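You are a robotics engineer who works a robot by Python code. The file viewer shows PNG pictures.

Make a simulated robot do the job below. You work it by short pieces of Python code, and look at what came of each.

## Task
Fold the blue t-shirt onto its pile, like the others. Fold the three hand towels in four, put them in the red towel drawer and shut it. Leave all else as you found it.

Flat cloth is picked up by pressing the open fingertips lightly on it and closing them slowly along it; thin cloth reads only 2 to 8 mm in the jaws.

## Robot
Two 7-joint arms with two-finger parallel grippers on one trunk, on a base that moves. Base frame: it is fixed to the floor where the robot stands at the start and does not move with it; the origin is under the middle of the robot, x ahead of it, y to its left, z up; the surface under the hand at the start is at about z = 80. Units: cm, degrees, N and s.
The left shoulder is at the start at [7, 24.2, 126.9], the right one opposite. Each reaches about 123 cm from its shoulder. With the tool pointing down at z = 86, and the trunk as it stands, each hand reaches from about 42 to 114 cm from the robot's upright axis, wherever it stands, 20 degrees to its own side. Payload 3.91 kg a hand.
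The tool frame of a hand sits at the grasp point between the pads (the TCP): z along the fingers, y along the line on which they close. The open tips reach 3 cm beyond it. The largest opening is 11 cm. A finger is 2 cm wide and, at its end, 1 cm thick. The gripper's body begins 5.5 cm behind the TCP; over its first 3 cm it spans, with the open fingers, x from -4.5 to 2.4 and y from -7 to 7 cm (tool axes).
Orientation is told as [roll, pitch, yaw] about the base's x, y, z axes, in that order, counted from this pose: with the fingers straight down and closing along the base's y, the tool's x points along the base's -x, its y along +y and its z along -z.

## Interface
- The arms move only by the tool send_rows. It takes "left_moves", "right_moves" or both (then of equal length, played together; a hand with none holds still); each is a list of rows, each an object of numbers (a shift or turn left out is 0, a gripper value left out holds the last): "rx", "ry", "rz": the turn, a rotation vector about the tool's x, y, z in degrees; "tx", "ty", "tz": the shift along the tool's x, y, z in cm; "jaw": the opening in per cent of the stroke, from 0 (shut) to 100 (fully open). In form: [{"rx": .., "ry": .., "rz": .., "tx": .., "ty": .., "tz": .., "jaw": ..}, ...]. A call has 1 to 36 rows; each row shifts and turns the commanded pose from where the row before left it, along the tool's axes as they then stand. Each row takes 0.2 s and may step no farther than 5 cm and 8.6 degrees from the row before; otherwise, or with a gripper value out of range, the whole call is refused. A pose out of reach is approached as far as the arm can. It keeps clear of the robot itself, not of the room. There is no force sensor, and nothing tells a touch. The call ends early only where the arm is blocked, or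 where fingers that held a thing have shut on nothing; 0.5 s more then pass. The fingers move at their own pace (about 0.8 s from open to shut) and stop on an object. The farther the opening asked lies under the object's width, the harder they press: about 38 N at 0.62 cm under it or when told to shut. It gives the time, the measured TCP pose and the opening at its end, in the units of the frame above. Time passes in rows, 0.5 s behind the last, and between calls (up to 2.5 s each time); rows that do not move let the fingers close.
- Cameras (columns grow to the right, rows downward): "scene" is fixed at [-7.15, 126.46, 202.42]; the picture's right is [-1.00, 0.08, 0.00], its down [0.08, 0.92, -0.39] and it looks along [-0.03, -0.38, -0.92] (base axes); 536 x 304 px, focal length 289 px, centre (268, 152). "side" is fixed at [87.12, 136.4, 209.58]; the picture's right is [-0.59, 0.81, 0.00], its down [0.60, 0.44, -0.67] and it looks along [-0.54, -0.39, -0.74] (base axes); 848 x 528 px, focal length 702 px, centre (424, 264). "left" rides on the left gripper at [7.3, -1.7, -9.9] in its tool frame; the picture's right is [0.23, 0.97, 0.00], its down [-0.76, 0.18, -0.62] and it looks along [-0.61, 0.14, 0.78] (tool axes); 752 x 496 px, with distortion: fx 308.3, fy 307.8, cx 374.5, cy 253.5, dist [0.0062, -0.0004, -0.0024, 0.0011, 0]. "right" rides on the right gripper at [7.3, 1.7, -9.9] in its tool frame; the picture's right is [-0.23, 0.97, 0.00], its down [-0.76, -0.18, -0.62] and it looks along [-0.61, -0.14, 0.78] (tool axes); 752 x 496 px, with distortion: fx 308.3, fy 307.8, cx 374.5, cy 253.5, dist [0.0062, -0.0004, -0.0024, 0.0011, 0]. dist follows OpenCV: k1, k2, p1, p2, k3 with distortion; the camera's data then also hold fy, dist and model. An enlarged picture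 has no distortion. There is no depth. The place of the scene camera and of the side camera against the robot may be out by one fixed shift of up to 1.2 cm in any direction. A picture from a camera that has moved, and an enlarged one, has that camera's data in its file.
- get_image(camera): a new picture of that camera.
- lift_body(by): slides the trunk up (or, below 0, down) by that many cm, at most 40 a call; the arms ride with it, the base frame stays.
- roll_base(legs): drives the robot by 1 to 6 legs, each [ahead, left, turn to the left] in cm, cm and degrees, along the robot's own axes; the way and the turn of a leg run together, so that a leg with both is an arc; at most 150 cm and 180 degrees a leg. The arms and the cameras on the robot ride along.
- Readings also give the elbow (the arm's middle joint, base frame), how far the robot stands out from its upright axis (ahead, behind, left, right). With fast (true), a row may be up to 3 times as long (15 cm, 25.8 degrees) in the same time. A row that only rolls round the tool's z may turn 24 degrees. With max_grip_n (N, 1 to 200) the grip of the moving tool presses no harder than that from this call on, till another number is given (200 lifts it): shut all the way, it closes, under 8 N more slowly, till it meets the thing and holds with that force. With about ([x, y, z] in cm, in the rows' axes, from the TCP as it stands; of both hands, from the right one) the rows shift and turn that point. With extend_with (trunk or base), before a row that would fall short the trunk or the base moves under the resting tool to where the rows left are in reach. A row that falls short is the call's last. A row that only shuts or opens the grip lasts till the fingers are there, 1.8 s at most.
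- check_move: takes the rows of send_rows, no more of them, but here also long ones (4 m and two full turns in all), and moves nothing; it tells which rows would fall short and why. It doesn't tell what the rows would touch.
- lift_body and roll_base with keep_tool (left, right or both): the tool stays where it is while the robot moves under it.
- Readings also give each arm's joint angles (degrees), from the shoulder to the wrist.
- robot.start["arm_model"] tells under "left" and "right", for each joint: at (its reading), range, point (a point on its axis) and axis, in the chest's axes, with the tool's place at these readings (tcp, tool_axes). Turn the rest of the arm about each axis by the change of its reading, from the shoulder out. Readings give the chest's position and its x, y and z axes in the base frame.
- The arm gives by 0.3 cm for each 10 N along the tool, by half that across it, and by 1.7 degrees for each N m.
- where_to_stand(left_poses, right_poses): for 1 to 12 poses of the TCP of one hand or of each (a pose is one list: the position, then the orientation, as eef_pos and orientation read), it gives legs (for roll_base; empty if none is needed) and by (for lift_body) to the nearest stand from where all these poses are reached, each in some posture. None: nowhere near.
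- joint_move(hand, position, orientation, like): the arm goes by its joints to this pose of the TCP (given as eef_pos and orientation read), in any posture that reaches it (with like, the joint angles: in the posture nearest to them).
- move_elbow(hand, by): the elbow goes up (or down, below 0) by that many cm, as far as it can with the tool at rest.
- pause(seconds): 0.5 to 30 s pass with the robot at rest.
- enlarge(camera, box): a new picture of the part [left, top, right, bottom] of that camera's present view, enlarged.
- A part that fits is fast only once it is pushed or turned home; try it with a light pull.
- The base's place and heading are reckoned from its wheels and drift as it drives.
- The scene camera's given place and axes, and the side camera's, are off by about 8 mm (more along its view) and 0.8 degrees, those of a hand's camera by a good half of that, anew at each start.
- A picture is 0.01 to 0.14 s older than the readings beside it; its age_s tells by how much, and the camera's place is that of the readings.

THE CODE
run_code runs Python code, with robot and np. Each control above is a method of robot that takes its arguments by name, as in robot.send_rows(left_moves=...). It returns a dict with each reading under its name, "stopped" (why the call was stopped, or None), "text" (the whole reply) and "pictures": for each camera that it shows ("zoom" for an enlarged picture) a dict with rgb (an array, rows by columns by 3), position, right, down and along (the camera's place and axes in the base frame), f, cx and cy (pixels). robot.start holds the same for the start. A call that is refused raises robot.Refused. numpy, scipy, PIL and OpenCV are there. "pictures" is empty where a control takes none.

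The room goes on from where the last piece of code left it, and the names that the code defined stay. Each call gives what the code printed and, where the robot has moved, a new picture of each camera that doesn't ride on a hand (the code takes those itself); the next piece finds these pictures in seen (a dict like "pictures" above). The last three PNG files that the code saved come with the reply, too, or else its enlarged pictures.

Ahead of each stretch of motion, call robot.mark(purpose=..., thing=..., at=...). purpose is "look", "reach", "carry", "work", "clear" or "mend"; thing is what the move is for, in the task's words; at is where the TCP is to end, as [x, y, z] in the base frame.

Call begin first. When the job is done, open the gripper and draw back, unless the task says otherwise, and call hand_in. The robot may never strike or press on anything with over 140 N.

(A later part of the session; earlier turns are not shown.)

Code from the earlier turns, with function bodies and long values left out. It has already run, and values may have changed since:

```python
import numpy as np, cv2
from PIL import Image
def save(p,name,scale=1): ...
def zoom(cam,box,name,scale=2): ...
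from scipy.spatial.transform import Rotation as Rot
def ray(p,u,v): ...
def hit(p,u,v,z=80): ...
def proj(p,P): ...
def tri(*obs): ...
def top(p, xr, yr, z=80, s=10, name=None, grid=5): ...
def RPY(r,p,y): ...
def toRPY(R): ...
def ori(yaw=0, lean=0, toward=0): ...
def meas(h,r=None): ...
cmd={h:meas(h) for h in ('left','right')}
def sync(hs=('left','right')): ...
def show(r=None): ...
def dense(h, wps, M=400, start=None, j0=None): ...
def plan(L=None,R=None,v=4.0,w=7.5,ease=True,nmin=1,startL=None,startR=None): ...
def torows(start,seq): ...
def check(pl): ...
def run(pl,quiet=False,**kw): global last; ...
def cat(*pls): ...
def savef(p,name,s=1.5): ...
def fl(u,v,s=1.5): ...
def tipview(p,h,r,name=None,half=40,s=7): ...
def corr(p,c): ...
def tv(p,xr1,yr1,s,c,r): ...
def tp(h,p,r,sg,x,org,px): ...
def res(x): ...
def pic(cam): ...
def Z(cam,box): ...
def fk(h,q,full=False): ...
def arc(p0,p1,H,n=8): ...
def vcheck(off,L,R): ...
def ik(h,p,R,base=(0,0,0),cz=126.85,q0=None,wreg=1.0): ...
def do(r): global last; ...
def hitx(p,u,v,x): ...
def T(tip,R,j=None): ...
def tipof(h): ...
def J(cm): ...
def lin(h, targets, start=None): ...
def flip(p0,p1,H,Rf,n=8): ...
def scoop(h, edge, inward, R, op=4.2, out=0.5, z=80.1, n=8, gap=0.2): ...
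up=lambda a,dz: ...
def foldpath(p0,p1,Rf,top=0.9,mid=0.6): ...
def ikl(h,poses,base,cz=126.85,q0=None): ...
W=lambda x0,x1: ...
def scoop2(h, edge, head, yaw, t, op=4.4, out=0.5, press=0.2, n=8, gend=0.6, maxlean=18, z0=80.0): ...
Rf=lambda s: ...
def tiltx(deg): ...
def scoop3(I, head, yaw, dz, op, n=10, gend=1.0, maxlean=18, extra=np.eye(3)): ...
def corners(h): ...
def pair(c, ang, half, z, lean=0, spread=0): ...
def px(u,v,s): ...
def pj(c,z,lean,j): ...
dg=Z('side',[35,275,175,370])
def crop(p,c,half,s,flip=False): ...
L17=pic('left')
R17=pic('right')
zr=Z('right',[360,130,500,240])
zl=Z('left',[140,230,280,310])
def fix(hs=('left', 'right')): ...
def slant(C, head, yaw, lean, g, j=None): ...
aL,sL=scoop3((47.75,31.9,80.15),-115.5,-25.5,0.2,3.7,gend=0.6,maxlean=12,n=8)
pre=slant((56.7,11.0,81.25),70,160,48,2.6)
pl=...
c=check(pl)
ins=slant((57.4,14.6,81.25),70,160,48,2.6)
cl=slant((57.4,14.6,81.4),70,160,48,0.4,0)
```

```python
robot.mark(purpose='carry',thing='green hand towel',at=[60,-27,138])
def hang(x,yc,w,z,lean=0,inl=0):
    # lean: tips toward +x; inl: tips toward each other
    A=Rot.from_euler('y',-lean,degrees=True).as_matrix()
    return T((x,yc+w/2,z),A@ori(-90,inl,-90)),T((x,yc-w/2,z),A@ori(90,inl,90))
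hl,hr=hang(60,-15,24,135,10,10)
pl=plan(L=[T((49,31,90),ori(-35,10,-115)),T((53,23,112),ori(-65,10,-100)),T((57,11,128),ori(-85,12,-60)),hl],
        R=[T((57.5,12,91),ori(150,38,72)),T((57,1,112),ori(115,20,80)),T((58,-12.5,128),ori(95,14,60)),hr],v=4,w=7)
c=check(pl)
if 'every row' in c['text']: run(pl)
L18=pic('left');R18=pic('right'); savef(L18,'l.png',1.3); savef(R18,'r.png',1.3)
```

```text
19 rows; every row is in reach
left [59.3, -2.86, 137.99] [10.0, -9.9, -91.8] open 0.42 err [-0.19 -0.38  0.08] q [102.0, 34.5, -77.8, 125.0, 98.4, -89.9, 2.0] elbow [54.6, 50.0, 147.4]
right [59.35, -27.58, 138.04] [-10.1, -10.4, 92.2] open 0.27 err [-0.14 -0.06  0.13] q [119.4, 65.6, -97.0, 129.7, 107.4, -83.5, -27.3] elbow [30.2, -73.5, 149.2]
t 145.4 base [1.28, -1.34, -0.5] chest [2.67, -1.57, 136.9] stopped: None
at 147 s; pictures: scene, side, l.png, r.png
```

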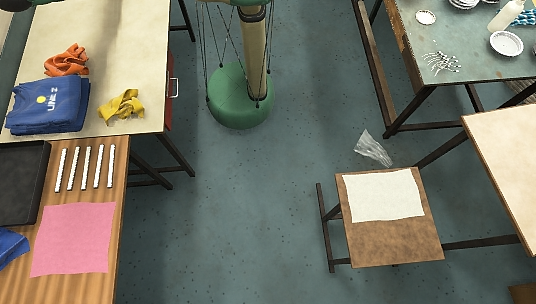

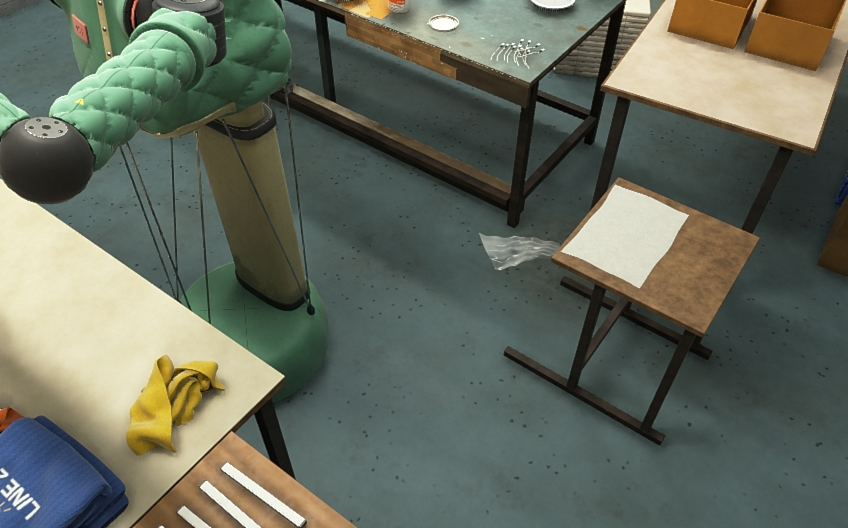

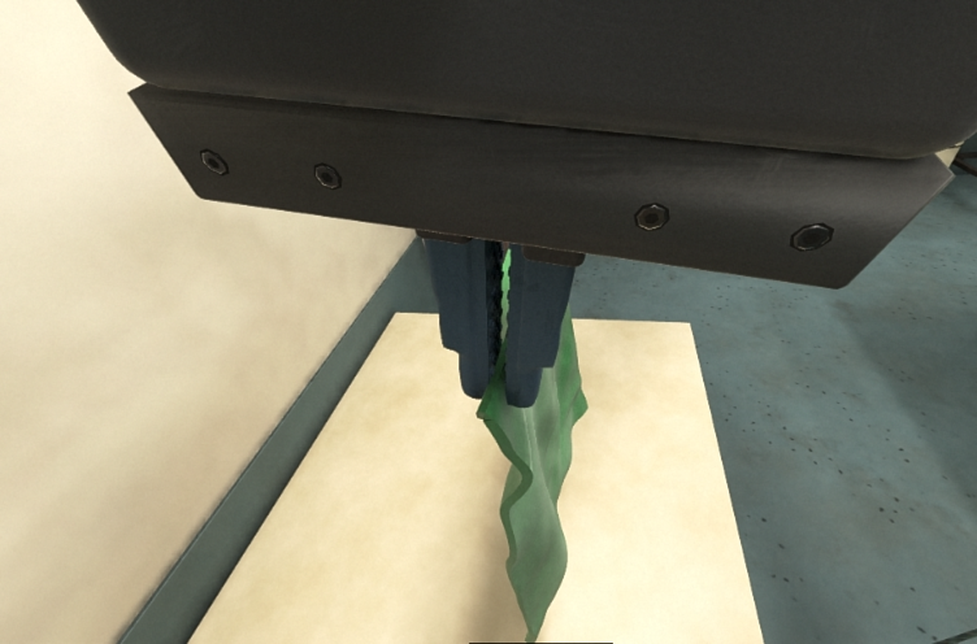

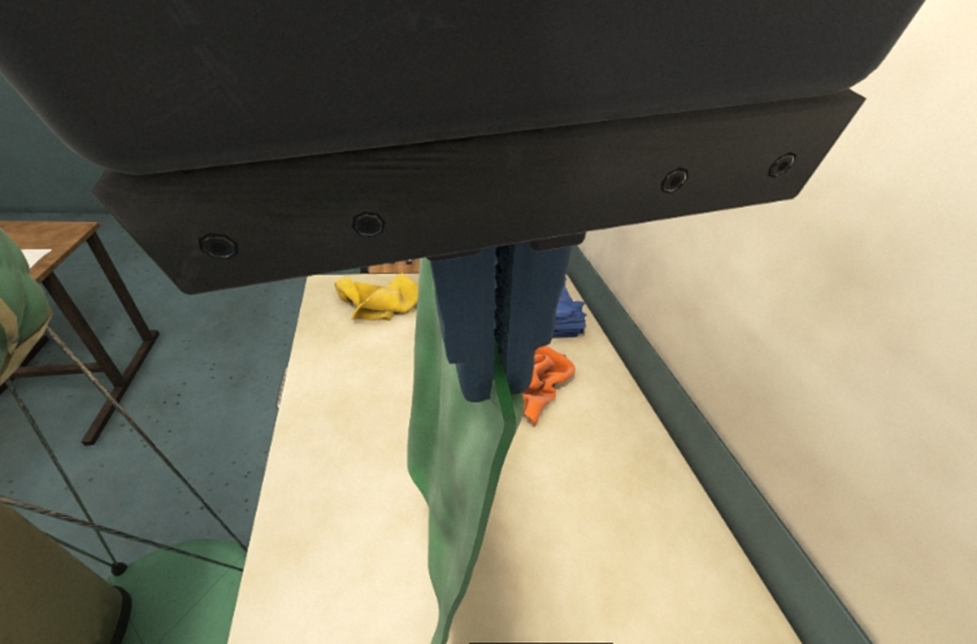

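```python
def hity(p,u,v,y):
    o,d=ray(p,u,v); return o+d*(y-o[1])/d[1]
for y in (-27,-29,-31): print('R corner',hity(L18,*fl(588,405,1.3),y))
for y in (-3,-1,1): print('L corner',hity(R18,*fl(408,472,1.3),y))
print(tipof('left'),tipof('right'))
savef(Z('left',[270,60,430,330]),'l.png',1.3); savef(Z('right',[320,60,480,330]),'r.png',1.3)
```

```text
R corner [ 57.35 -27.   104.07]
R corner [ 57.41 -29.   101.51]
R corner [ 57.47 -31.    98.94]
L corner [58.5  -3.   86.67]
L corner [58.64 -1.   83.14]
L corner [58.78  1.   79.61]
[ 59.8   -3.38 135.08] [ 59.86 -27.03 135.14]
at 149 s; pictures: l.png, r.png
```

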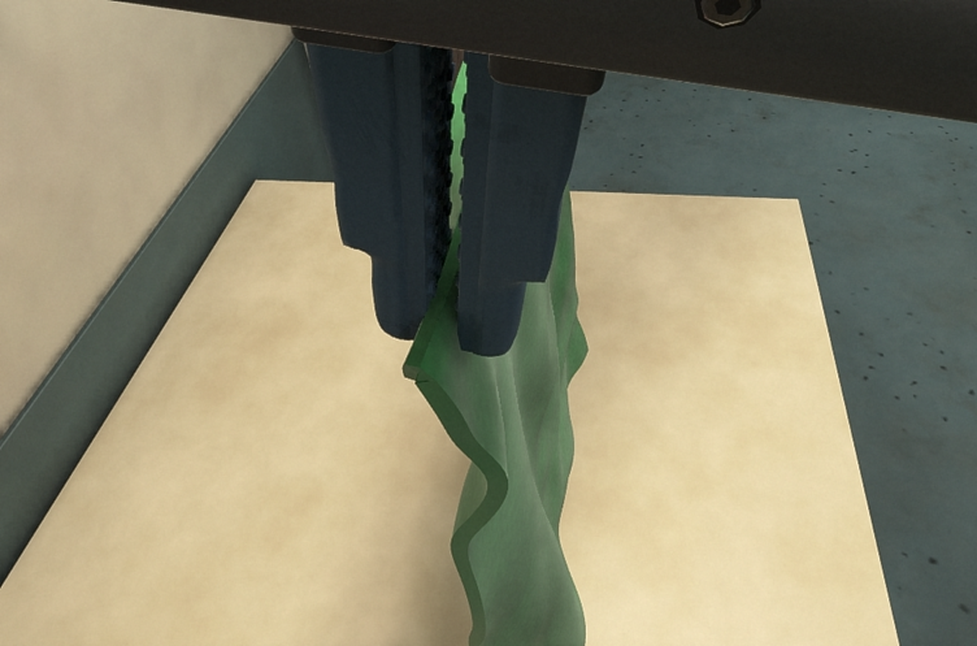

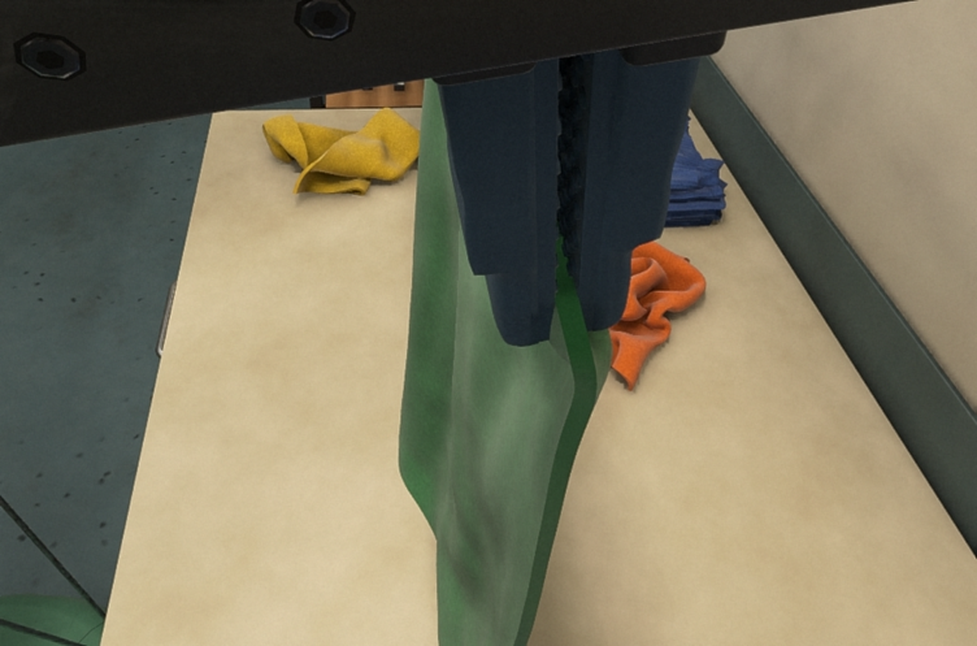

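```python
fix()
robot.mark(purpose='carry',thing='green hand towel',at=[60,-32,135])
hl,hr=hang(62,-20,24.8,133,35,0)
pl=plan(L=[hl],R=[hr],v=2,w=5)
c=check(pl)
if 'every row' in c['text']: run(pl)
L19=pic('left');R19=pic('right'); savef(L19,'l.png',1.3); savef(R19,'r.png',1.3)
```

```text
7 rows; every row is in reach
left [60.25, -7.82, 135.46] [34.8, -0.5, -90.5] open 0.42 err [-0.03 -0.22  0.  ] q [106.9, 25.3, -87.0, 129.0, 73.9, -96.1, 12.9] elbow [57.3, 42.1, 151.8]
right [60.16, -32.38, 135.46] [-34.9, -0.5, 90.2] open 0.27 err [-0.12  0.02  0.  ] q [118.0, 72.5, -98.7, 139.7, 76.8, -80.9, -22.2] elbow [25.3, -76.2, 145.8]
t 150.4 base [1.28, -1.34, -0.5] chest [2.6, -1.65, 136.9] stopped: None
at 151 s; pictures: scene, side, l.png, r.png
```

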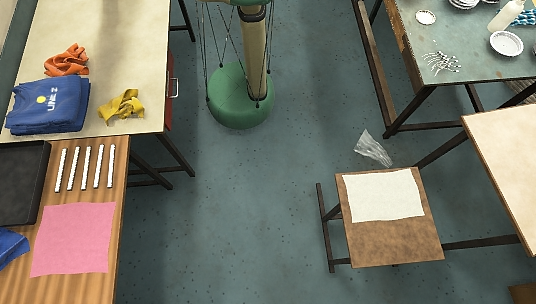

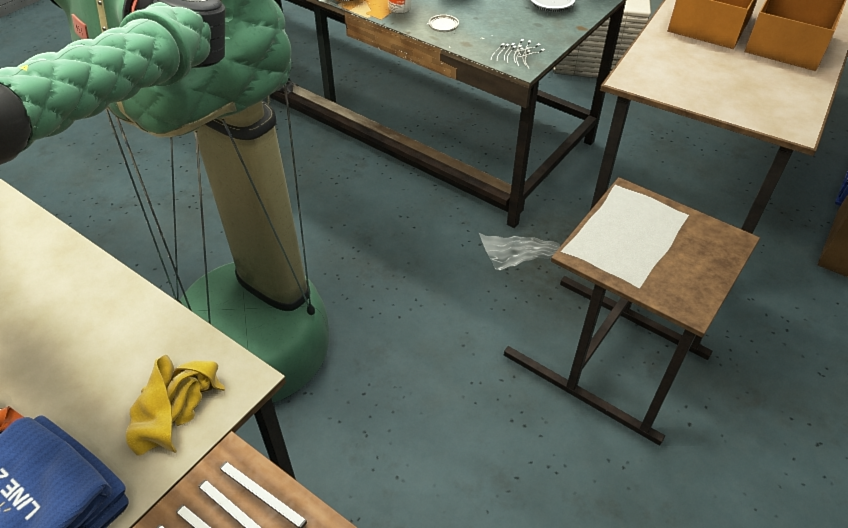

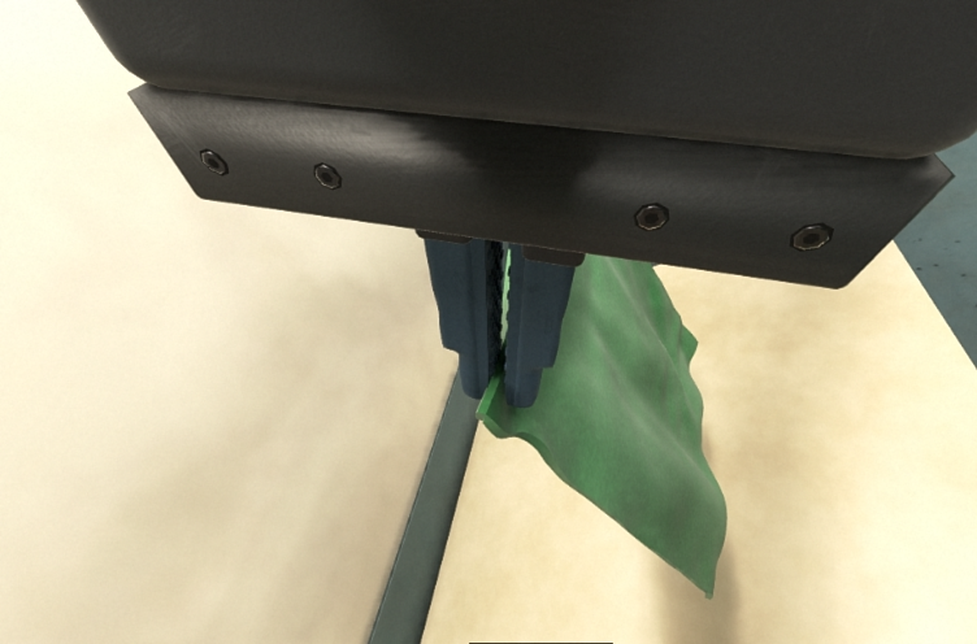

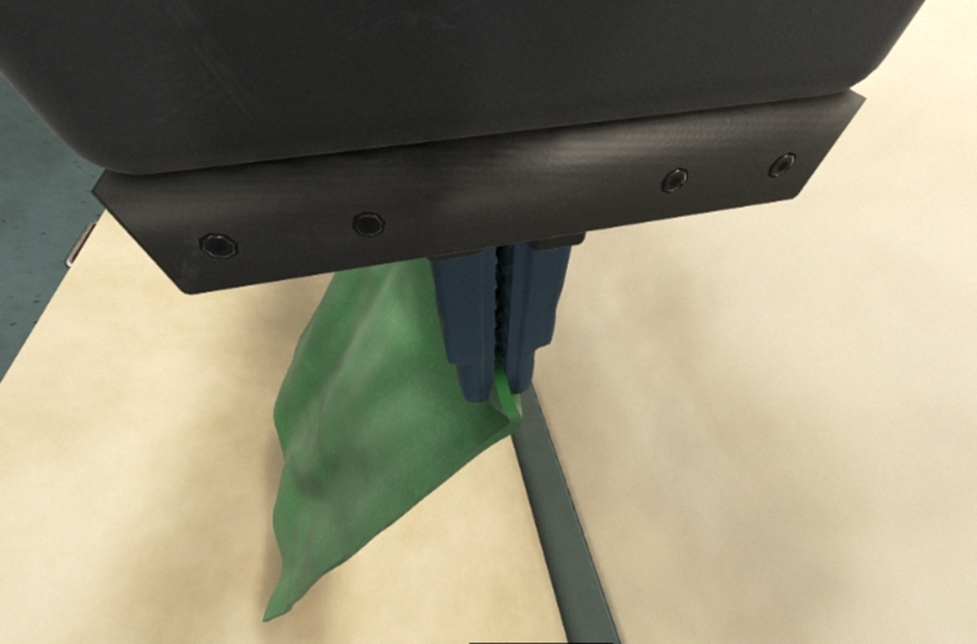

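```python
print('right bottom',tri((L19,*fl(697,345,1.3)),(R19,*fl(266,620,1.3))))
print('left bottom',tri((L19,*fl(711,597,1.3)),(R19,*fl(303,333,1.3))))
print('left top corner',hitx(L19,*fl(478,415,1.3),63.3),tipof('left'))
```

```text
right bottom (array([ 62.12, -34.14,  98.99]), [0.2, 0.2])
left bottom (array([ 62.47,  -7.37, 102.85]), [0.04, 0.04])
left top corner [ 63.3   -7.14 132.22] [ 61.96  -7.86 133.  ]
at 151 s; pictures: none, as the robot has not moved
```

```python
za=Z('left',[150,20,330,310]); savef(za,'l.png',1.5); zb=Z('right',[440,0,620,310]); savef(zb,'r.png',1.5)
```

```text
at 151 s; pictures: l.png, r.png
```

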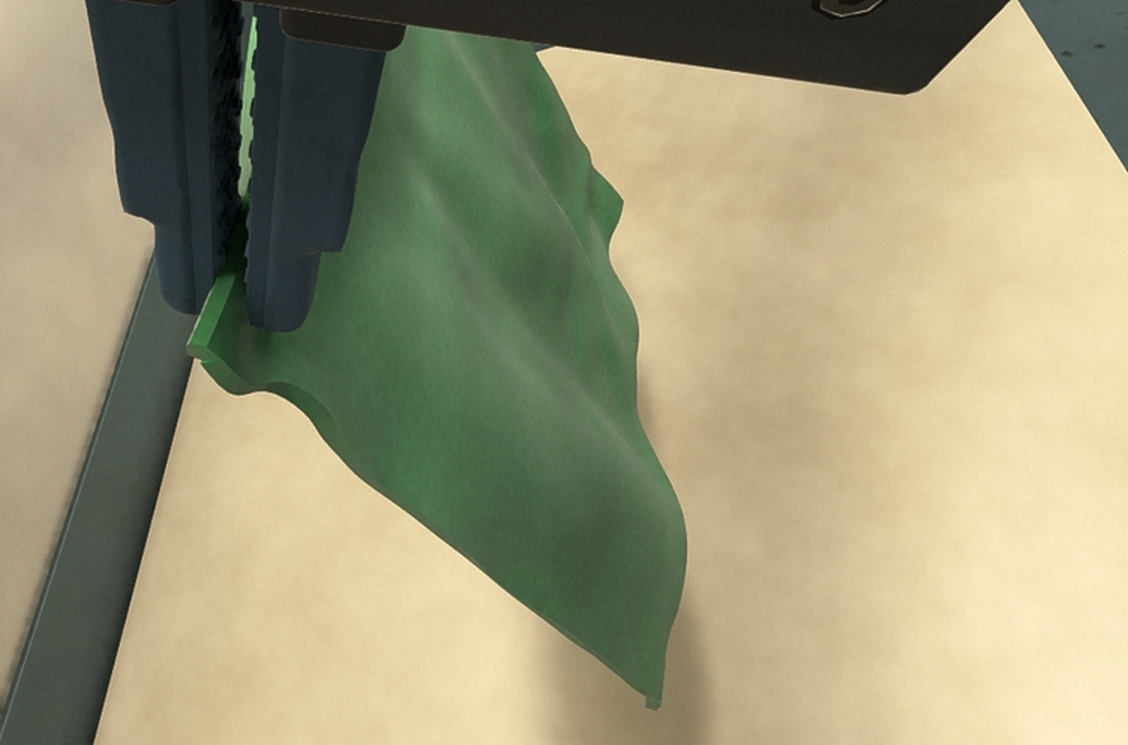

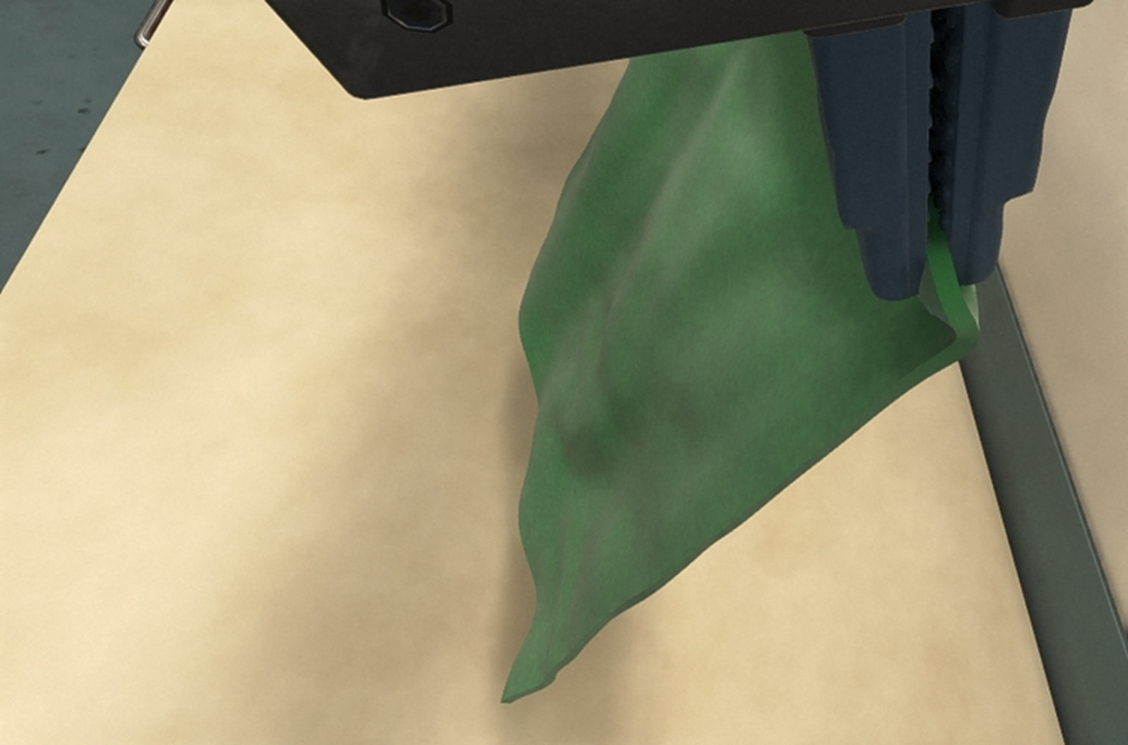

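```python
def epi(pa,uv,pb,name,zs,s=1.5,flip=True):
    im=np.asarray(pb['rgb']).astype(np.uint8); im=im[::-1,::-1] if flip else im
    im=cv2.resize(np.ascontiguousarray(im),None,fx=s,fy=s,interpolation=cv2.INTER_CUBIC); H,W=pb['rgb'].shape[:2]
    for z in zs:
        X=hit(pa,*uv,z); u,v=proj(pb,X)
        if flip: u,v=W-1-u,H-1-v
        c=(int((u+.5)*s),int((v+.5)*s)); cv2.circle(im,c,3,(255,0,0),-1); cv2.putText(im,'%g'%z,(c[0]+5,c[1]+4),0,0.45,(255,0,0),1,cv2.LINE_AA)
    Image.fromarray(im).save(name)
epi(zb,fl(503,701),za,'l.png',range(82,108,3)); epi(za,fl(652,708),zb,'r.png',range(82,108,3))
for z in (85,92,99): print(hit(zb,*fl(503,701),z),hit(za,*fl(652,708),z))
```

```text
[ 65.08 -32.45  85.  ] [ 66.53 -10.05  85.  ]
[ 63.61 -33.33  92.  ] [64.95 -8.91 92.  ]
[ 62.13 -34.21  99.  ] [63.37 -7.77 99.  ]
at 151 s; pictures: l.png, r.png
```

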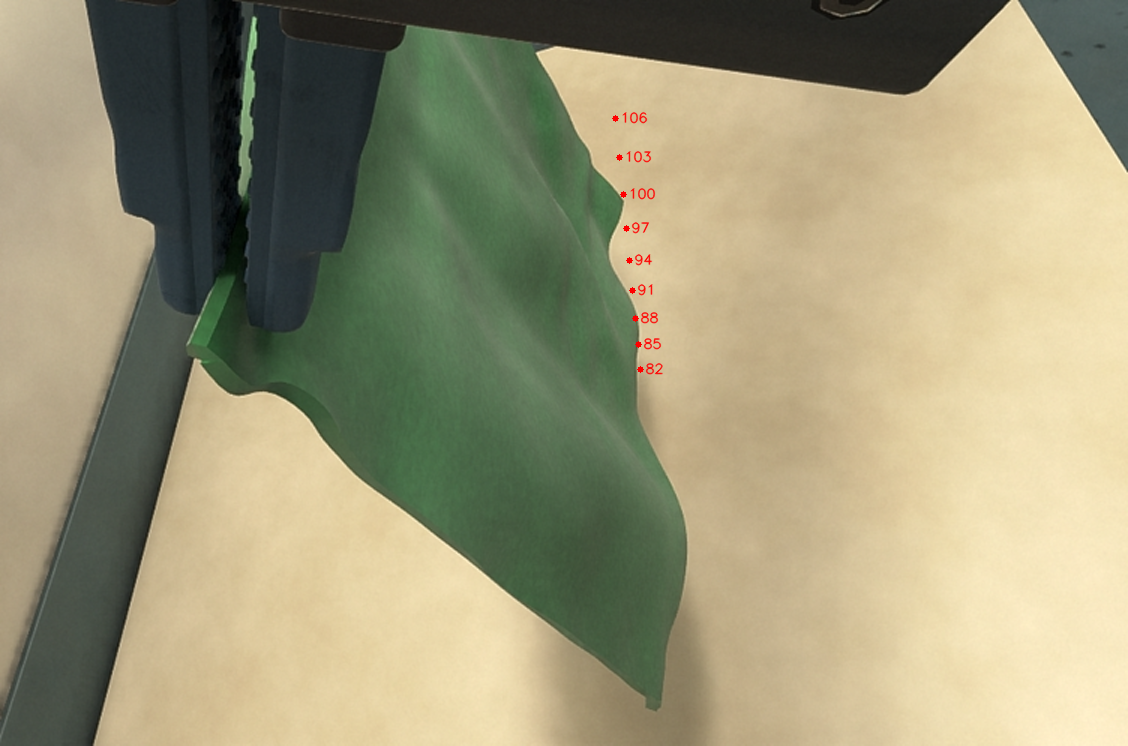

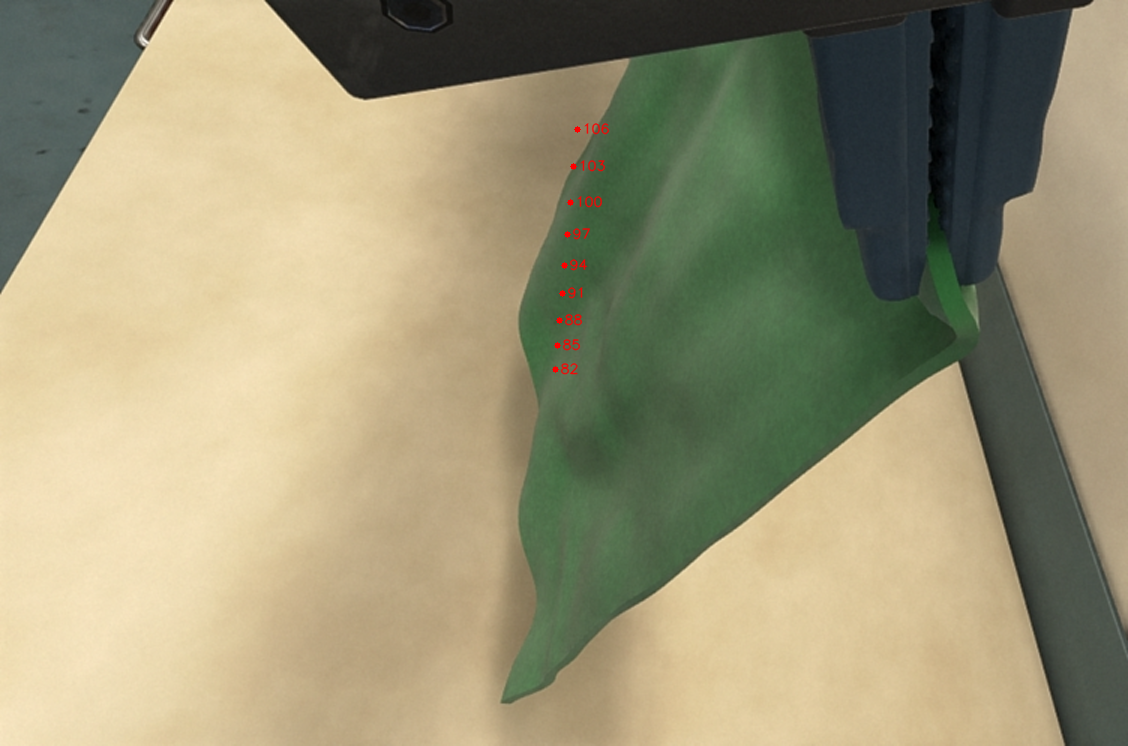

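```python
fix()
robot.mark(purpose='work',thing='green hand towel',at=[77,-33,98])
Wp=[hang(55,-20,25.8,122,20),hang(55,-20,26,114,12),hang(63,-20,26,106,8),hang(78,-20,26,95.5,12)]
pl=plan(L=[w[0] for w in Wp],R=[w[1] for w in Wp],v=3,w=6)
c=check(pl)
if 'every row' in c['text']: run(pl)
L20=pic('left');R20=pic('right'); savef(L20,'l.png',1.3); savef(R20,'r.png',1.3)
Image.fromarray(np.hstack([top(L20,(48,85),(-42,2),80.4,14),top(R20,(48,85),(-42,2),80.4,14)])).save('a.png')
```

```text
18 rows; every row is in reach
left [77.53, -7.11, 98.65] [12.3, -1.2, -90.3] open 0.42 err [ 0.15 -0.11  0.22] q [82.2, 23.7, -100.6, 100.4, 67.4, -74.4, -7.9] elbow [59.5, 40.7, 129.1]
right [77.53, -32.83, 98.75] [-12.0, -1.5, 90.1] open 0.27 err [0.15 0.17 0.32] q [92.5, 54.6, -114.1, 108.1, 73.7, -60.4, -31.9] elbow [41.8, -68.1, 136.7]
t 155.2 base [1.28, -1.34, -0.6] chest [2.99, -1.54, 136.69] stopped: None
at 156 s; pictures: scene, side, l.png, r.png, a.png
```

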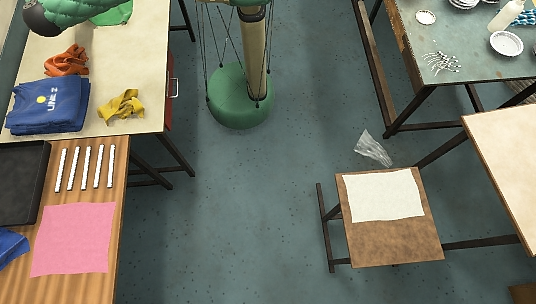

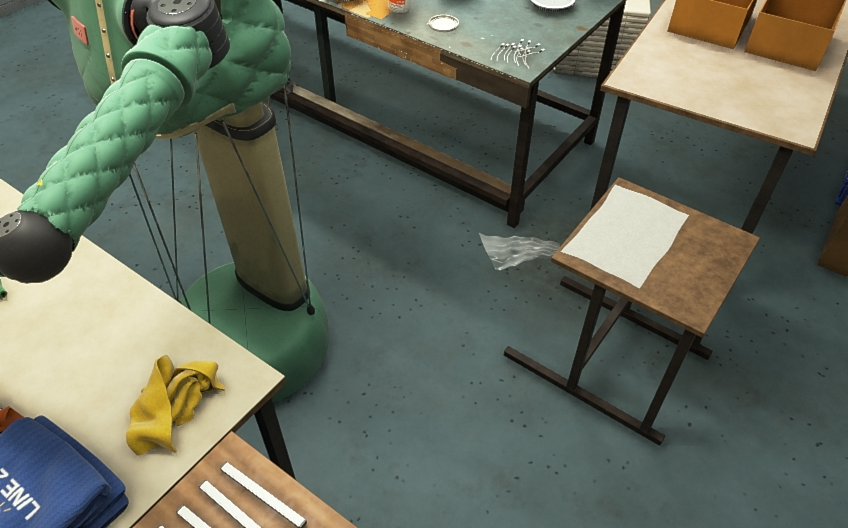

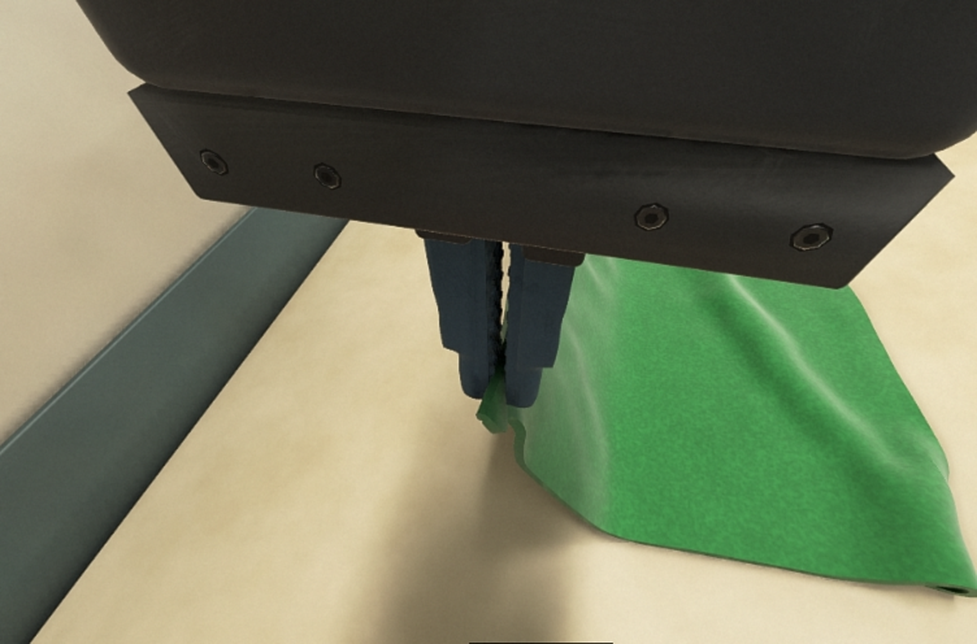

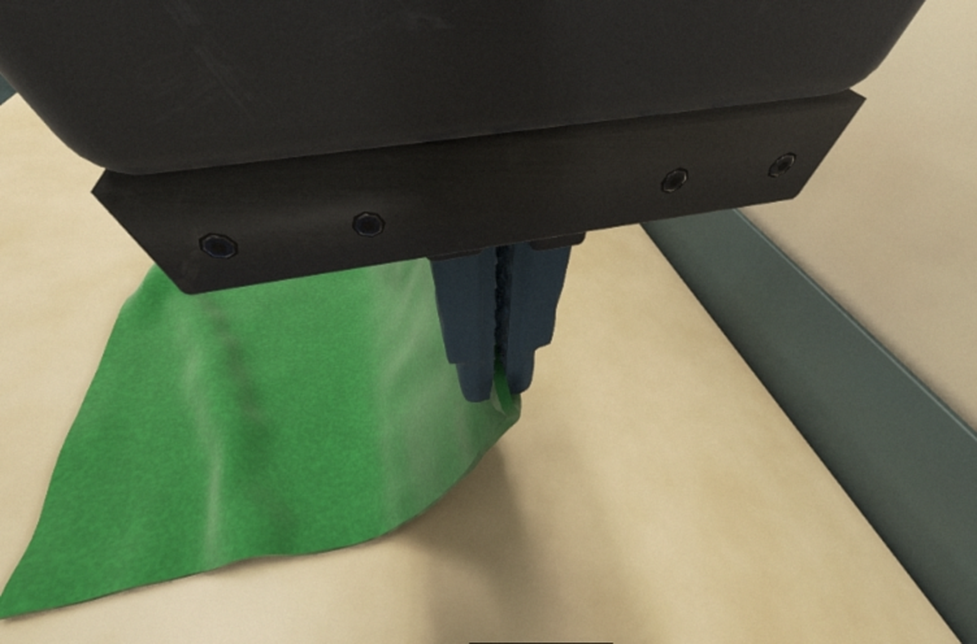

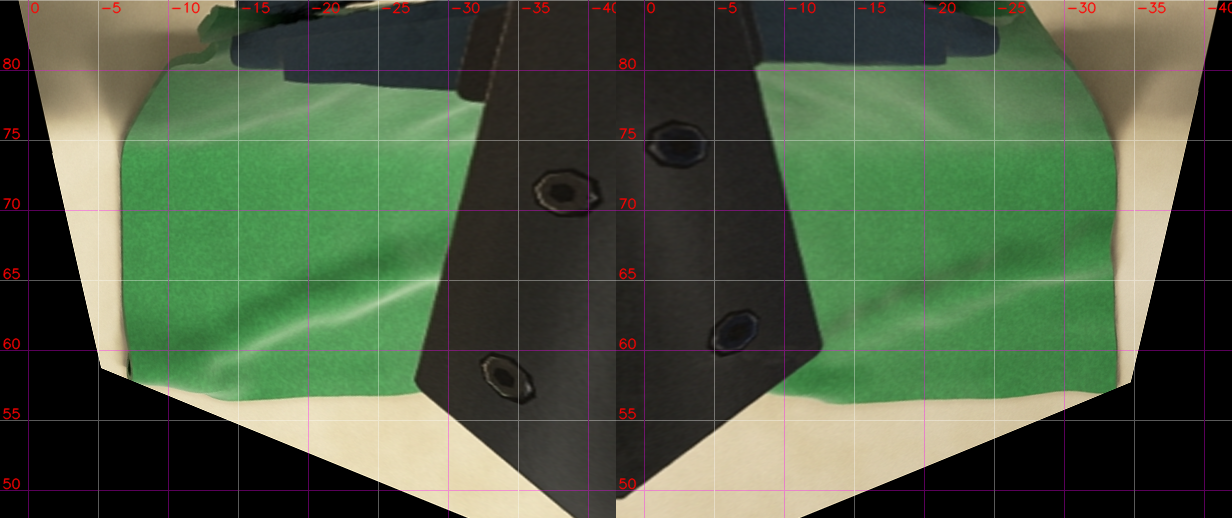

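```python
savef(Z('left',[0,20,150,150]),'l.png',1.3); savef(Z('right',[500,0,752,160]),'r.png',1.3)
s=Z('scene',[85,0,145,34]); save(s,'a.png',2)
```

```text
at 156 s; pictures: l.png, r.png, a.png
```

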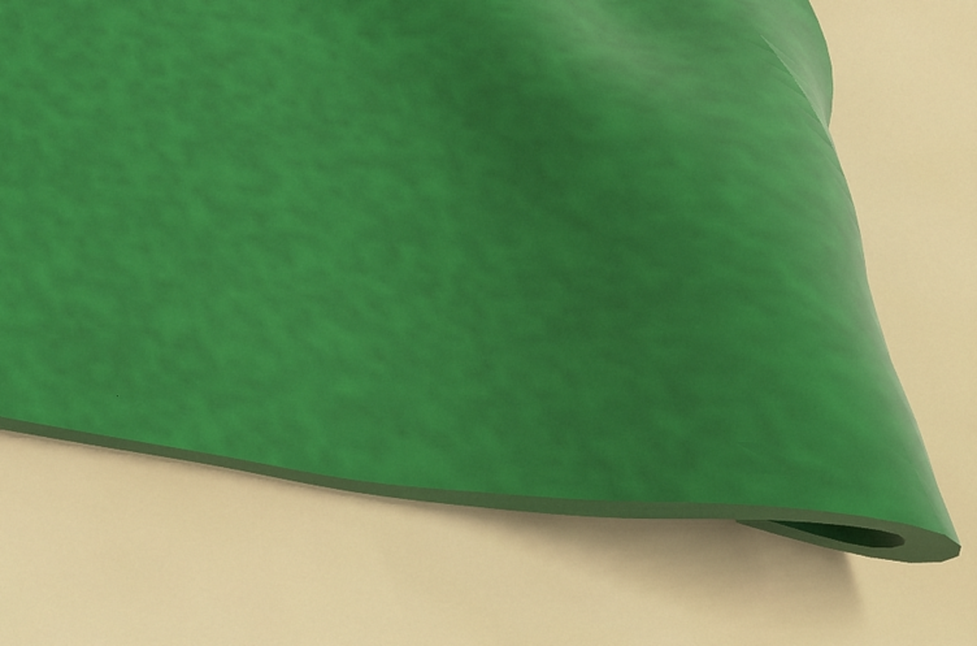

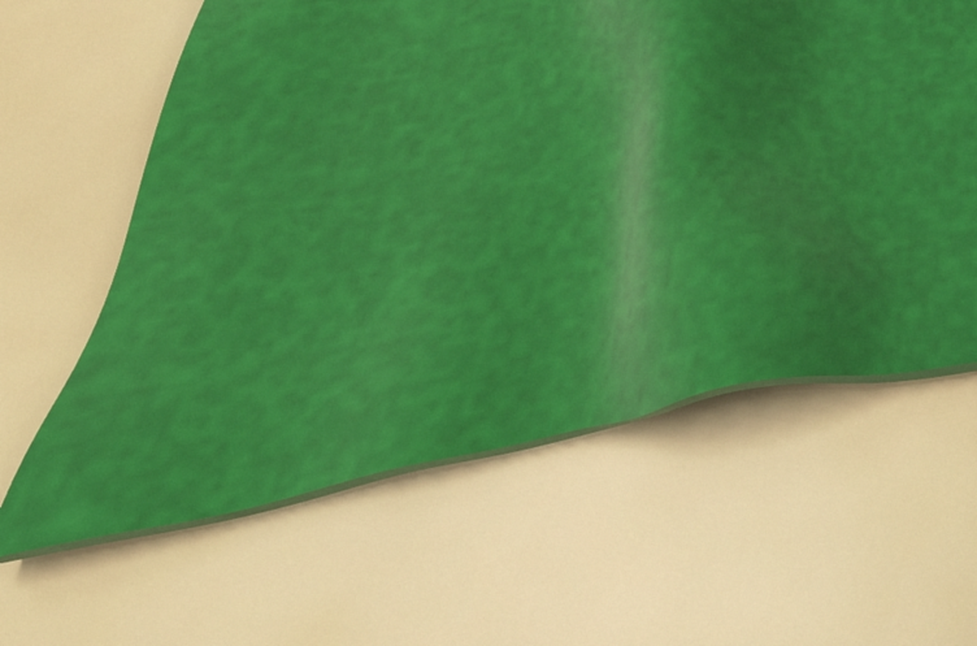

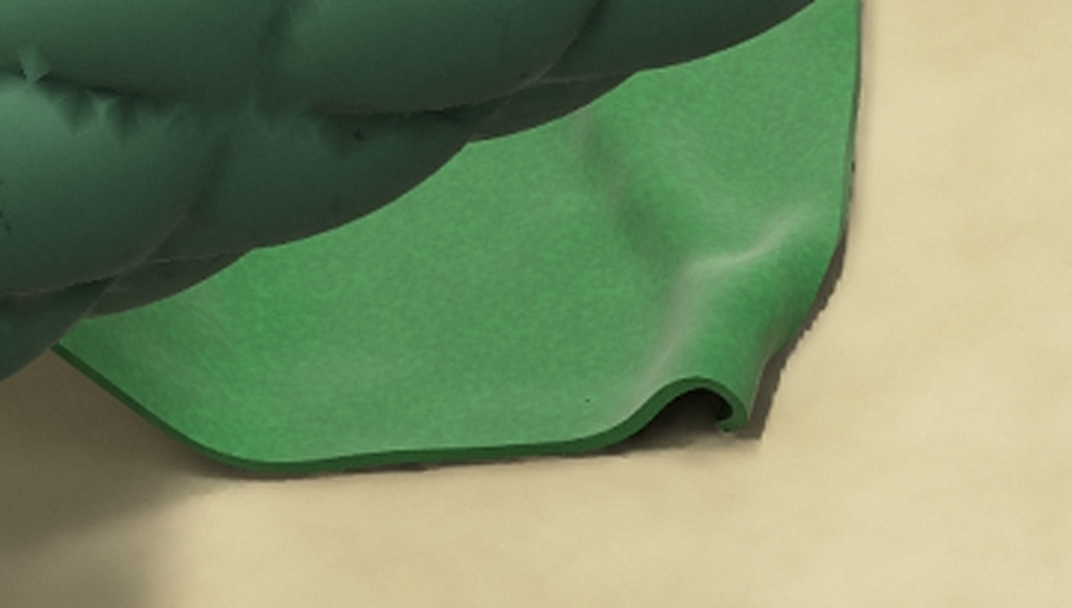

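```python
fix()
robot.mark(purpose='work',thing='green hand towel',at=[85,-32.5,98])
Wp=[hang(86,-20.1,24.9,95.5,12)]
pl=plan(L=[w[0] for w in Wp],R=[w[1] for w in Wp],v=2.2,w=6); run(pl)
L20=pic('left');R20=pic('right')
Image.fromarray(np.hstack([top(L20,(55,92),(-42,2),80.4,14),top(R20,(55,92),(-42,2),80.4,14)])).save('a.png')
s=Z('scene',[70,0,130,34]); save(s,'b.png',1.5)
```

```text
left [85.45, -7.46, 98.42] [12.0, 0.0, -90.0] open 0.42 err [ 0.07  0.19 -0.01] q [82.6, 20.1, -100.2, 88.6, 70.8, -73.1, -16.1] elbow [60.6, 37.4, 129.5]
right [85.39, -32.8, 98.33] [-12.3, 0.2, 90.0] open 0.27 err [ 0.01 -0.25 -0.1 ] q [91.4, 48.5, -112.7, 96.9, 77.0, -60.4, -37.3] elbow [46.1, -64.3, 136.4]
t 157.1 base [1.28, -1.34, -0.5] chest [3.08, -1.54, 136.81] stopped: None
at 157 s; pictures: scene, side, a.png, b.png
```

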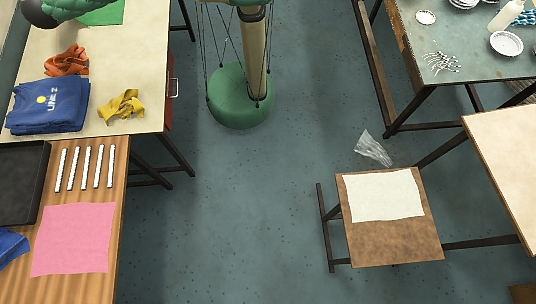

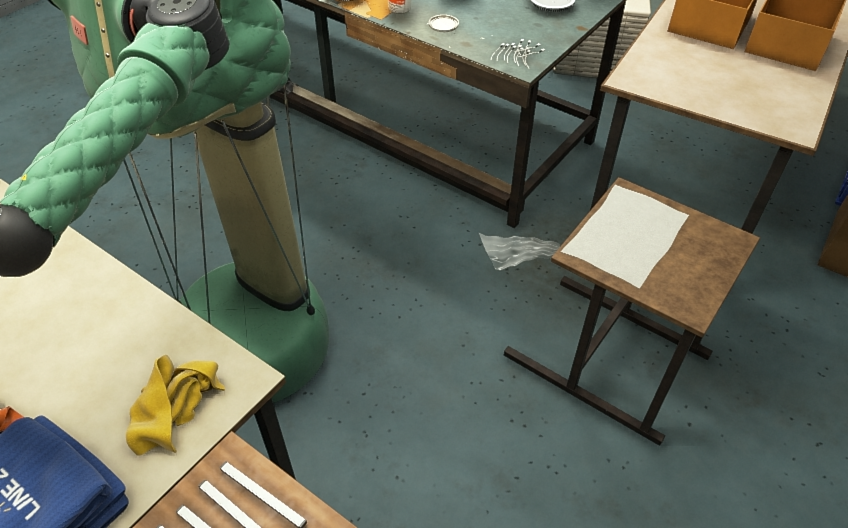

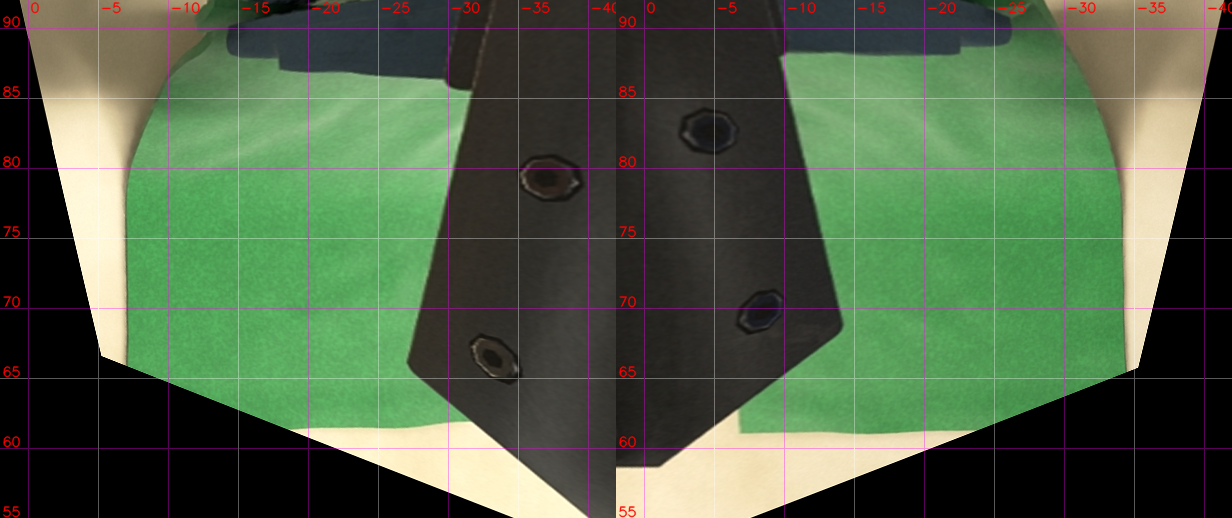

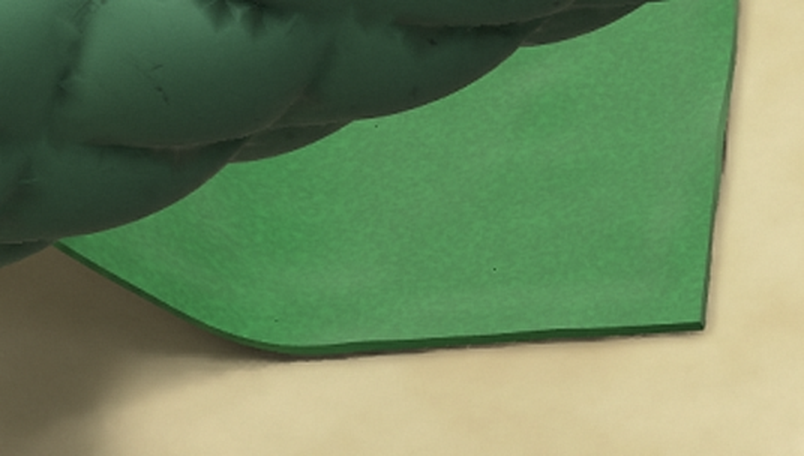

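```python
fix()
robot.mark(purpose='work',thing='green hand towel',at=[61,-33,84.7])
Wp=[hang(80,-20.5,24.8,96.2,20),hang(71,-20.6,24.8,90.2,32),hang(62.8,-20.6,24.8,82.3,42)]
pl=plan(L=[w[0] for w in Wp],R=[w[1] for w in Wp],v=2.6,w=6); run(pl)
L21=pic('left');R21=pic('right'); savef(Z('left',[130,40,530,300]),'l.png',1.3); savef(Z('right',[220,40,620,300]),'r.png',1.3)
Image.fromarray(np.hstack([top(L21,(55,85),(-26,0),80.5,20),top(R21,(55,85),(-42,-16),80.5,20)])).save('a.png')
```

```text
left [60.85, -7.95, 84.5] [41.8, 0.5, -90.2] open 0.39 err [ 0.06  0.25 -0.03] q [71.5, 19.3, -117.7, 115.2, 17.6, -85.6, 26.0] elbow [57.9, 37.1, 118.7]
right [60.86, -33.31, 84.47] [-41.8, 0.8, 90.6] open 0.27 err [ 0.07 -0.31 -0.06] q [70.4, 63.0, -118.6, 124.8, 2.5, -58.3, 9.6] elbow [32.9, -72.6, 126.0]
t 160.5 base [1.29, -1.34, -0.5] chest [2.66, -1.61, 136.85] stopped: None
at 160 s; pictures: scene, side, l.png, r.png, a.png
```

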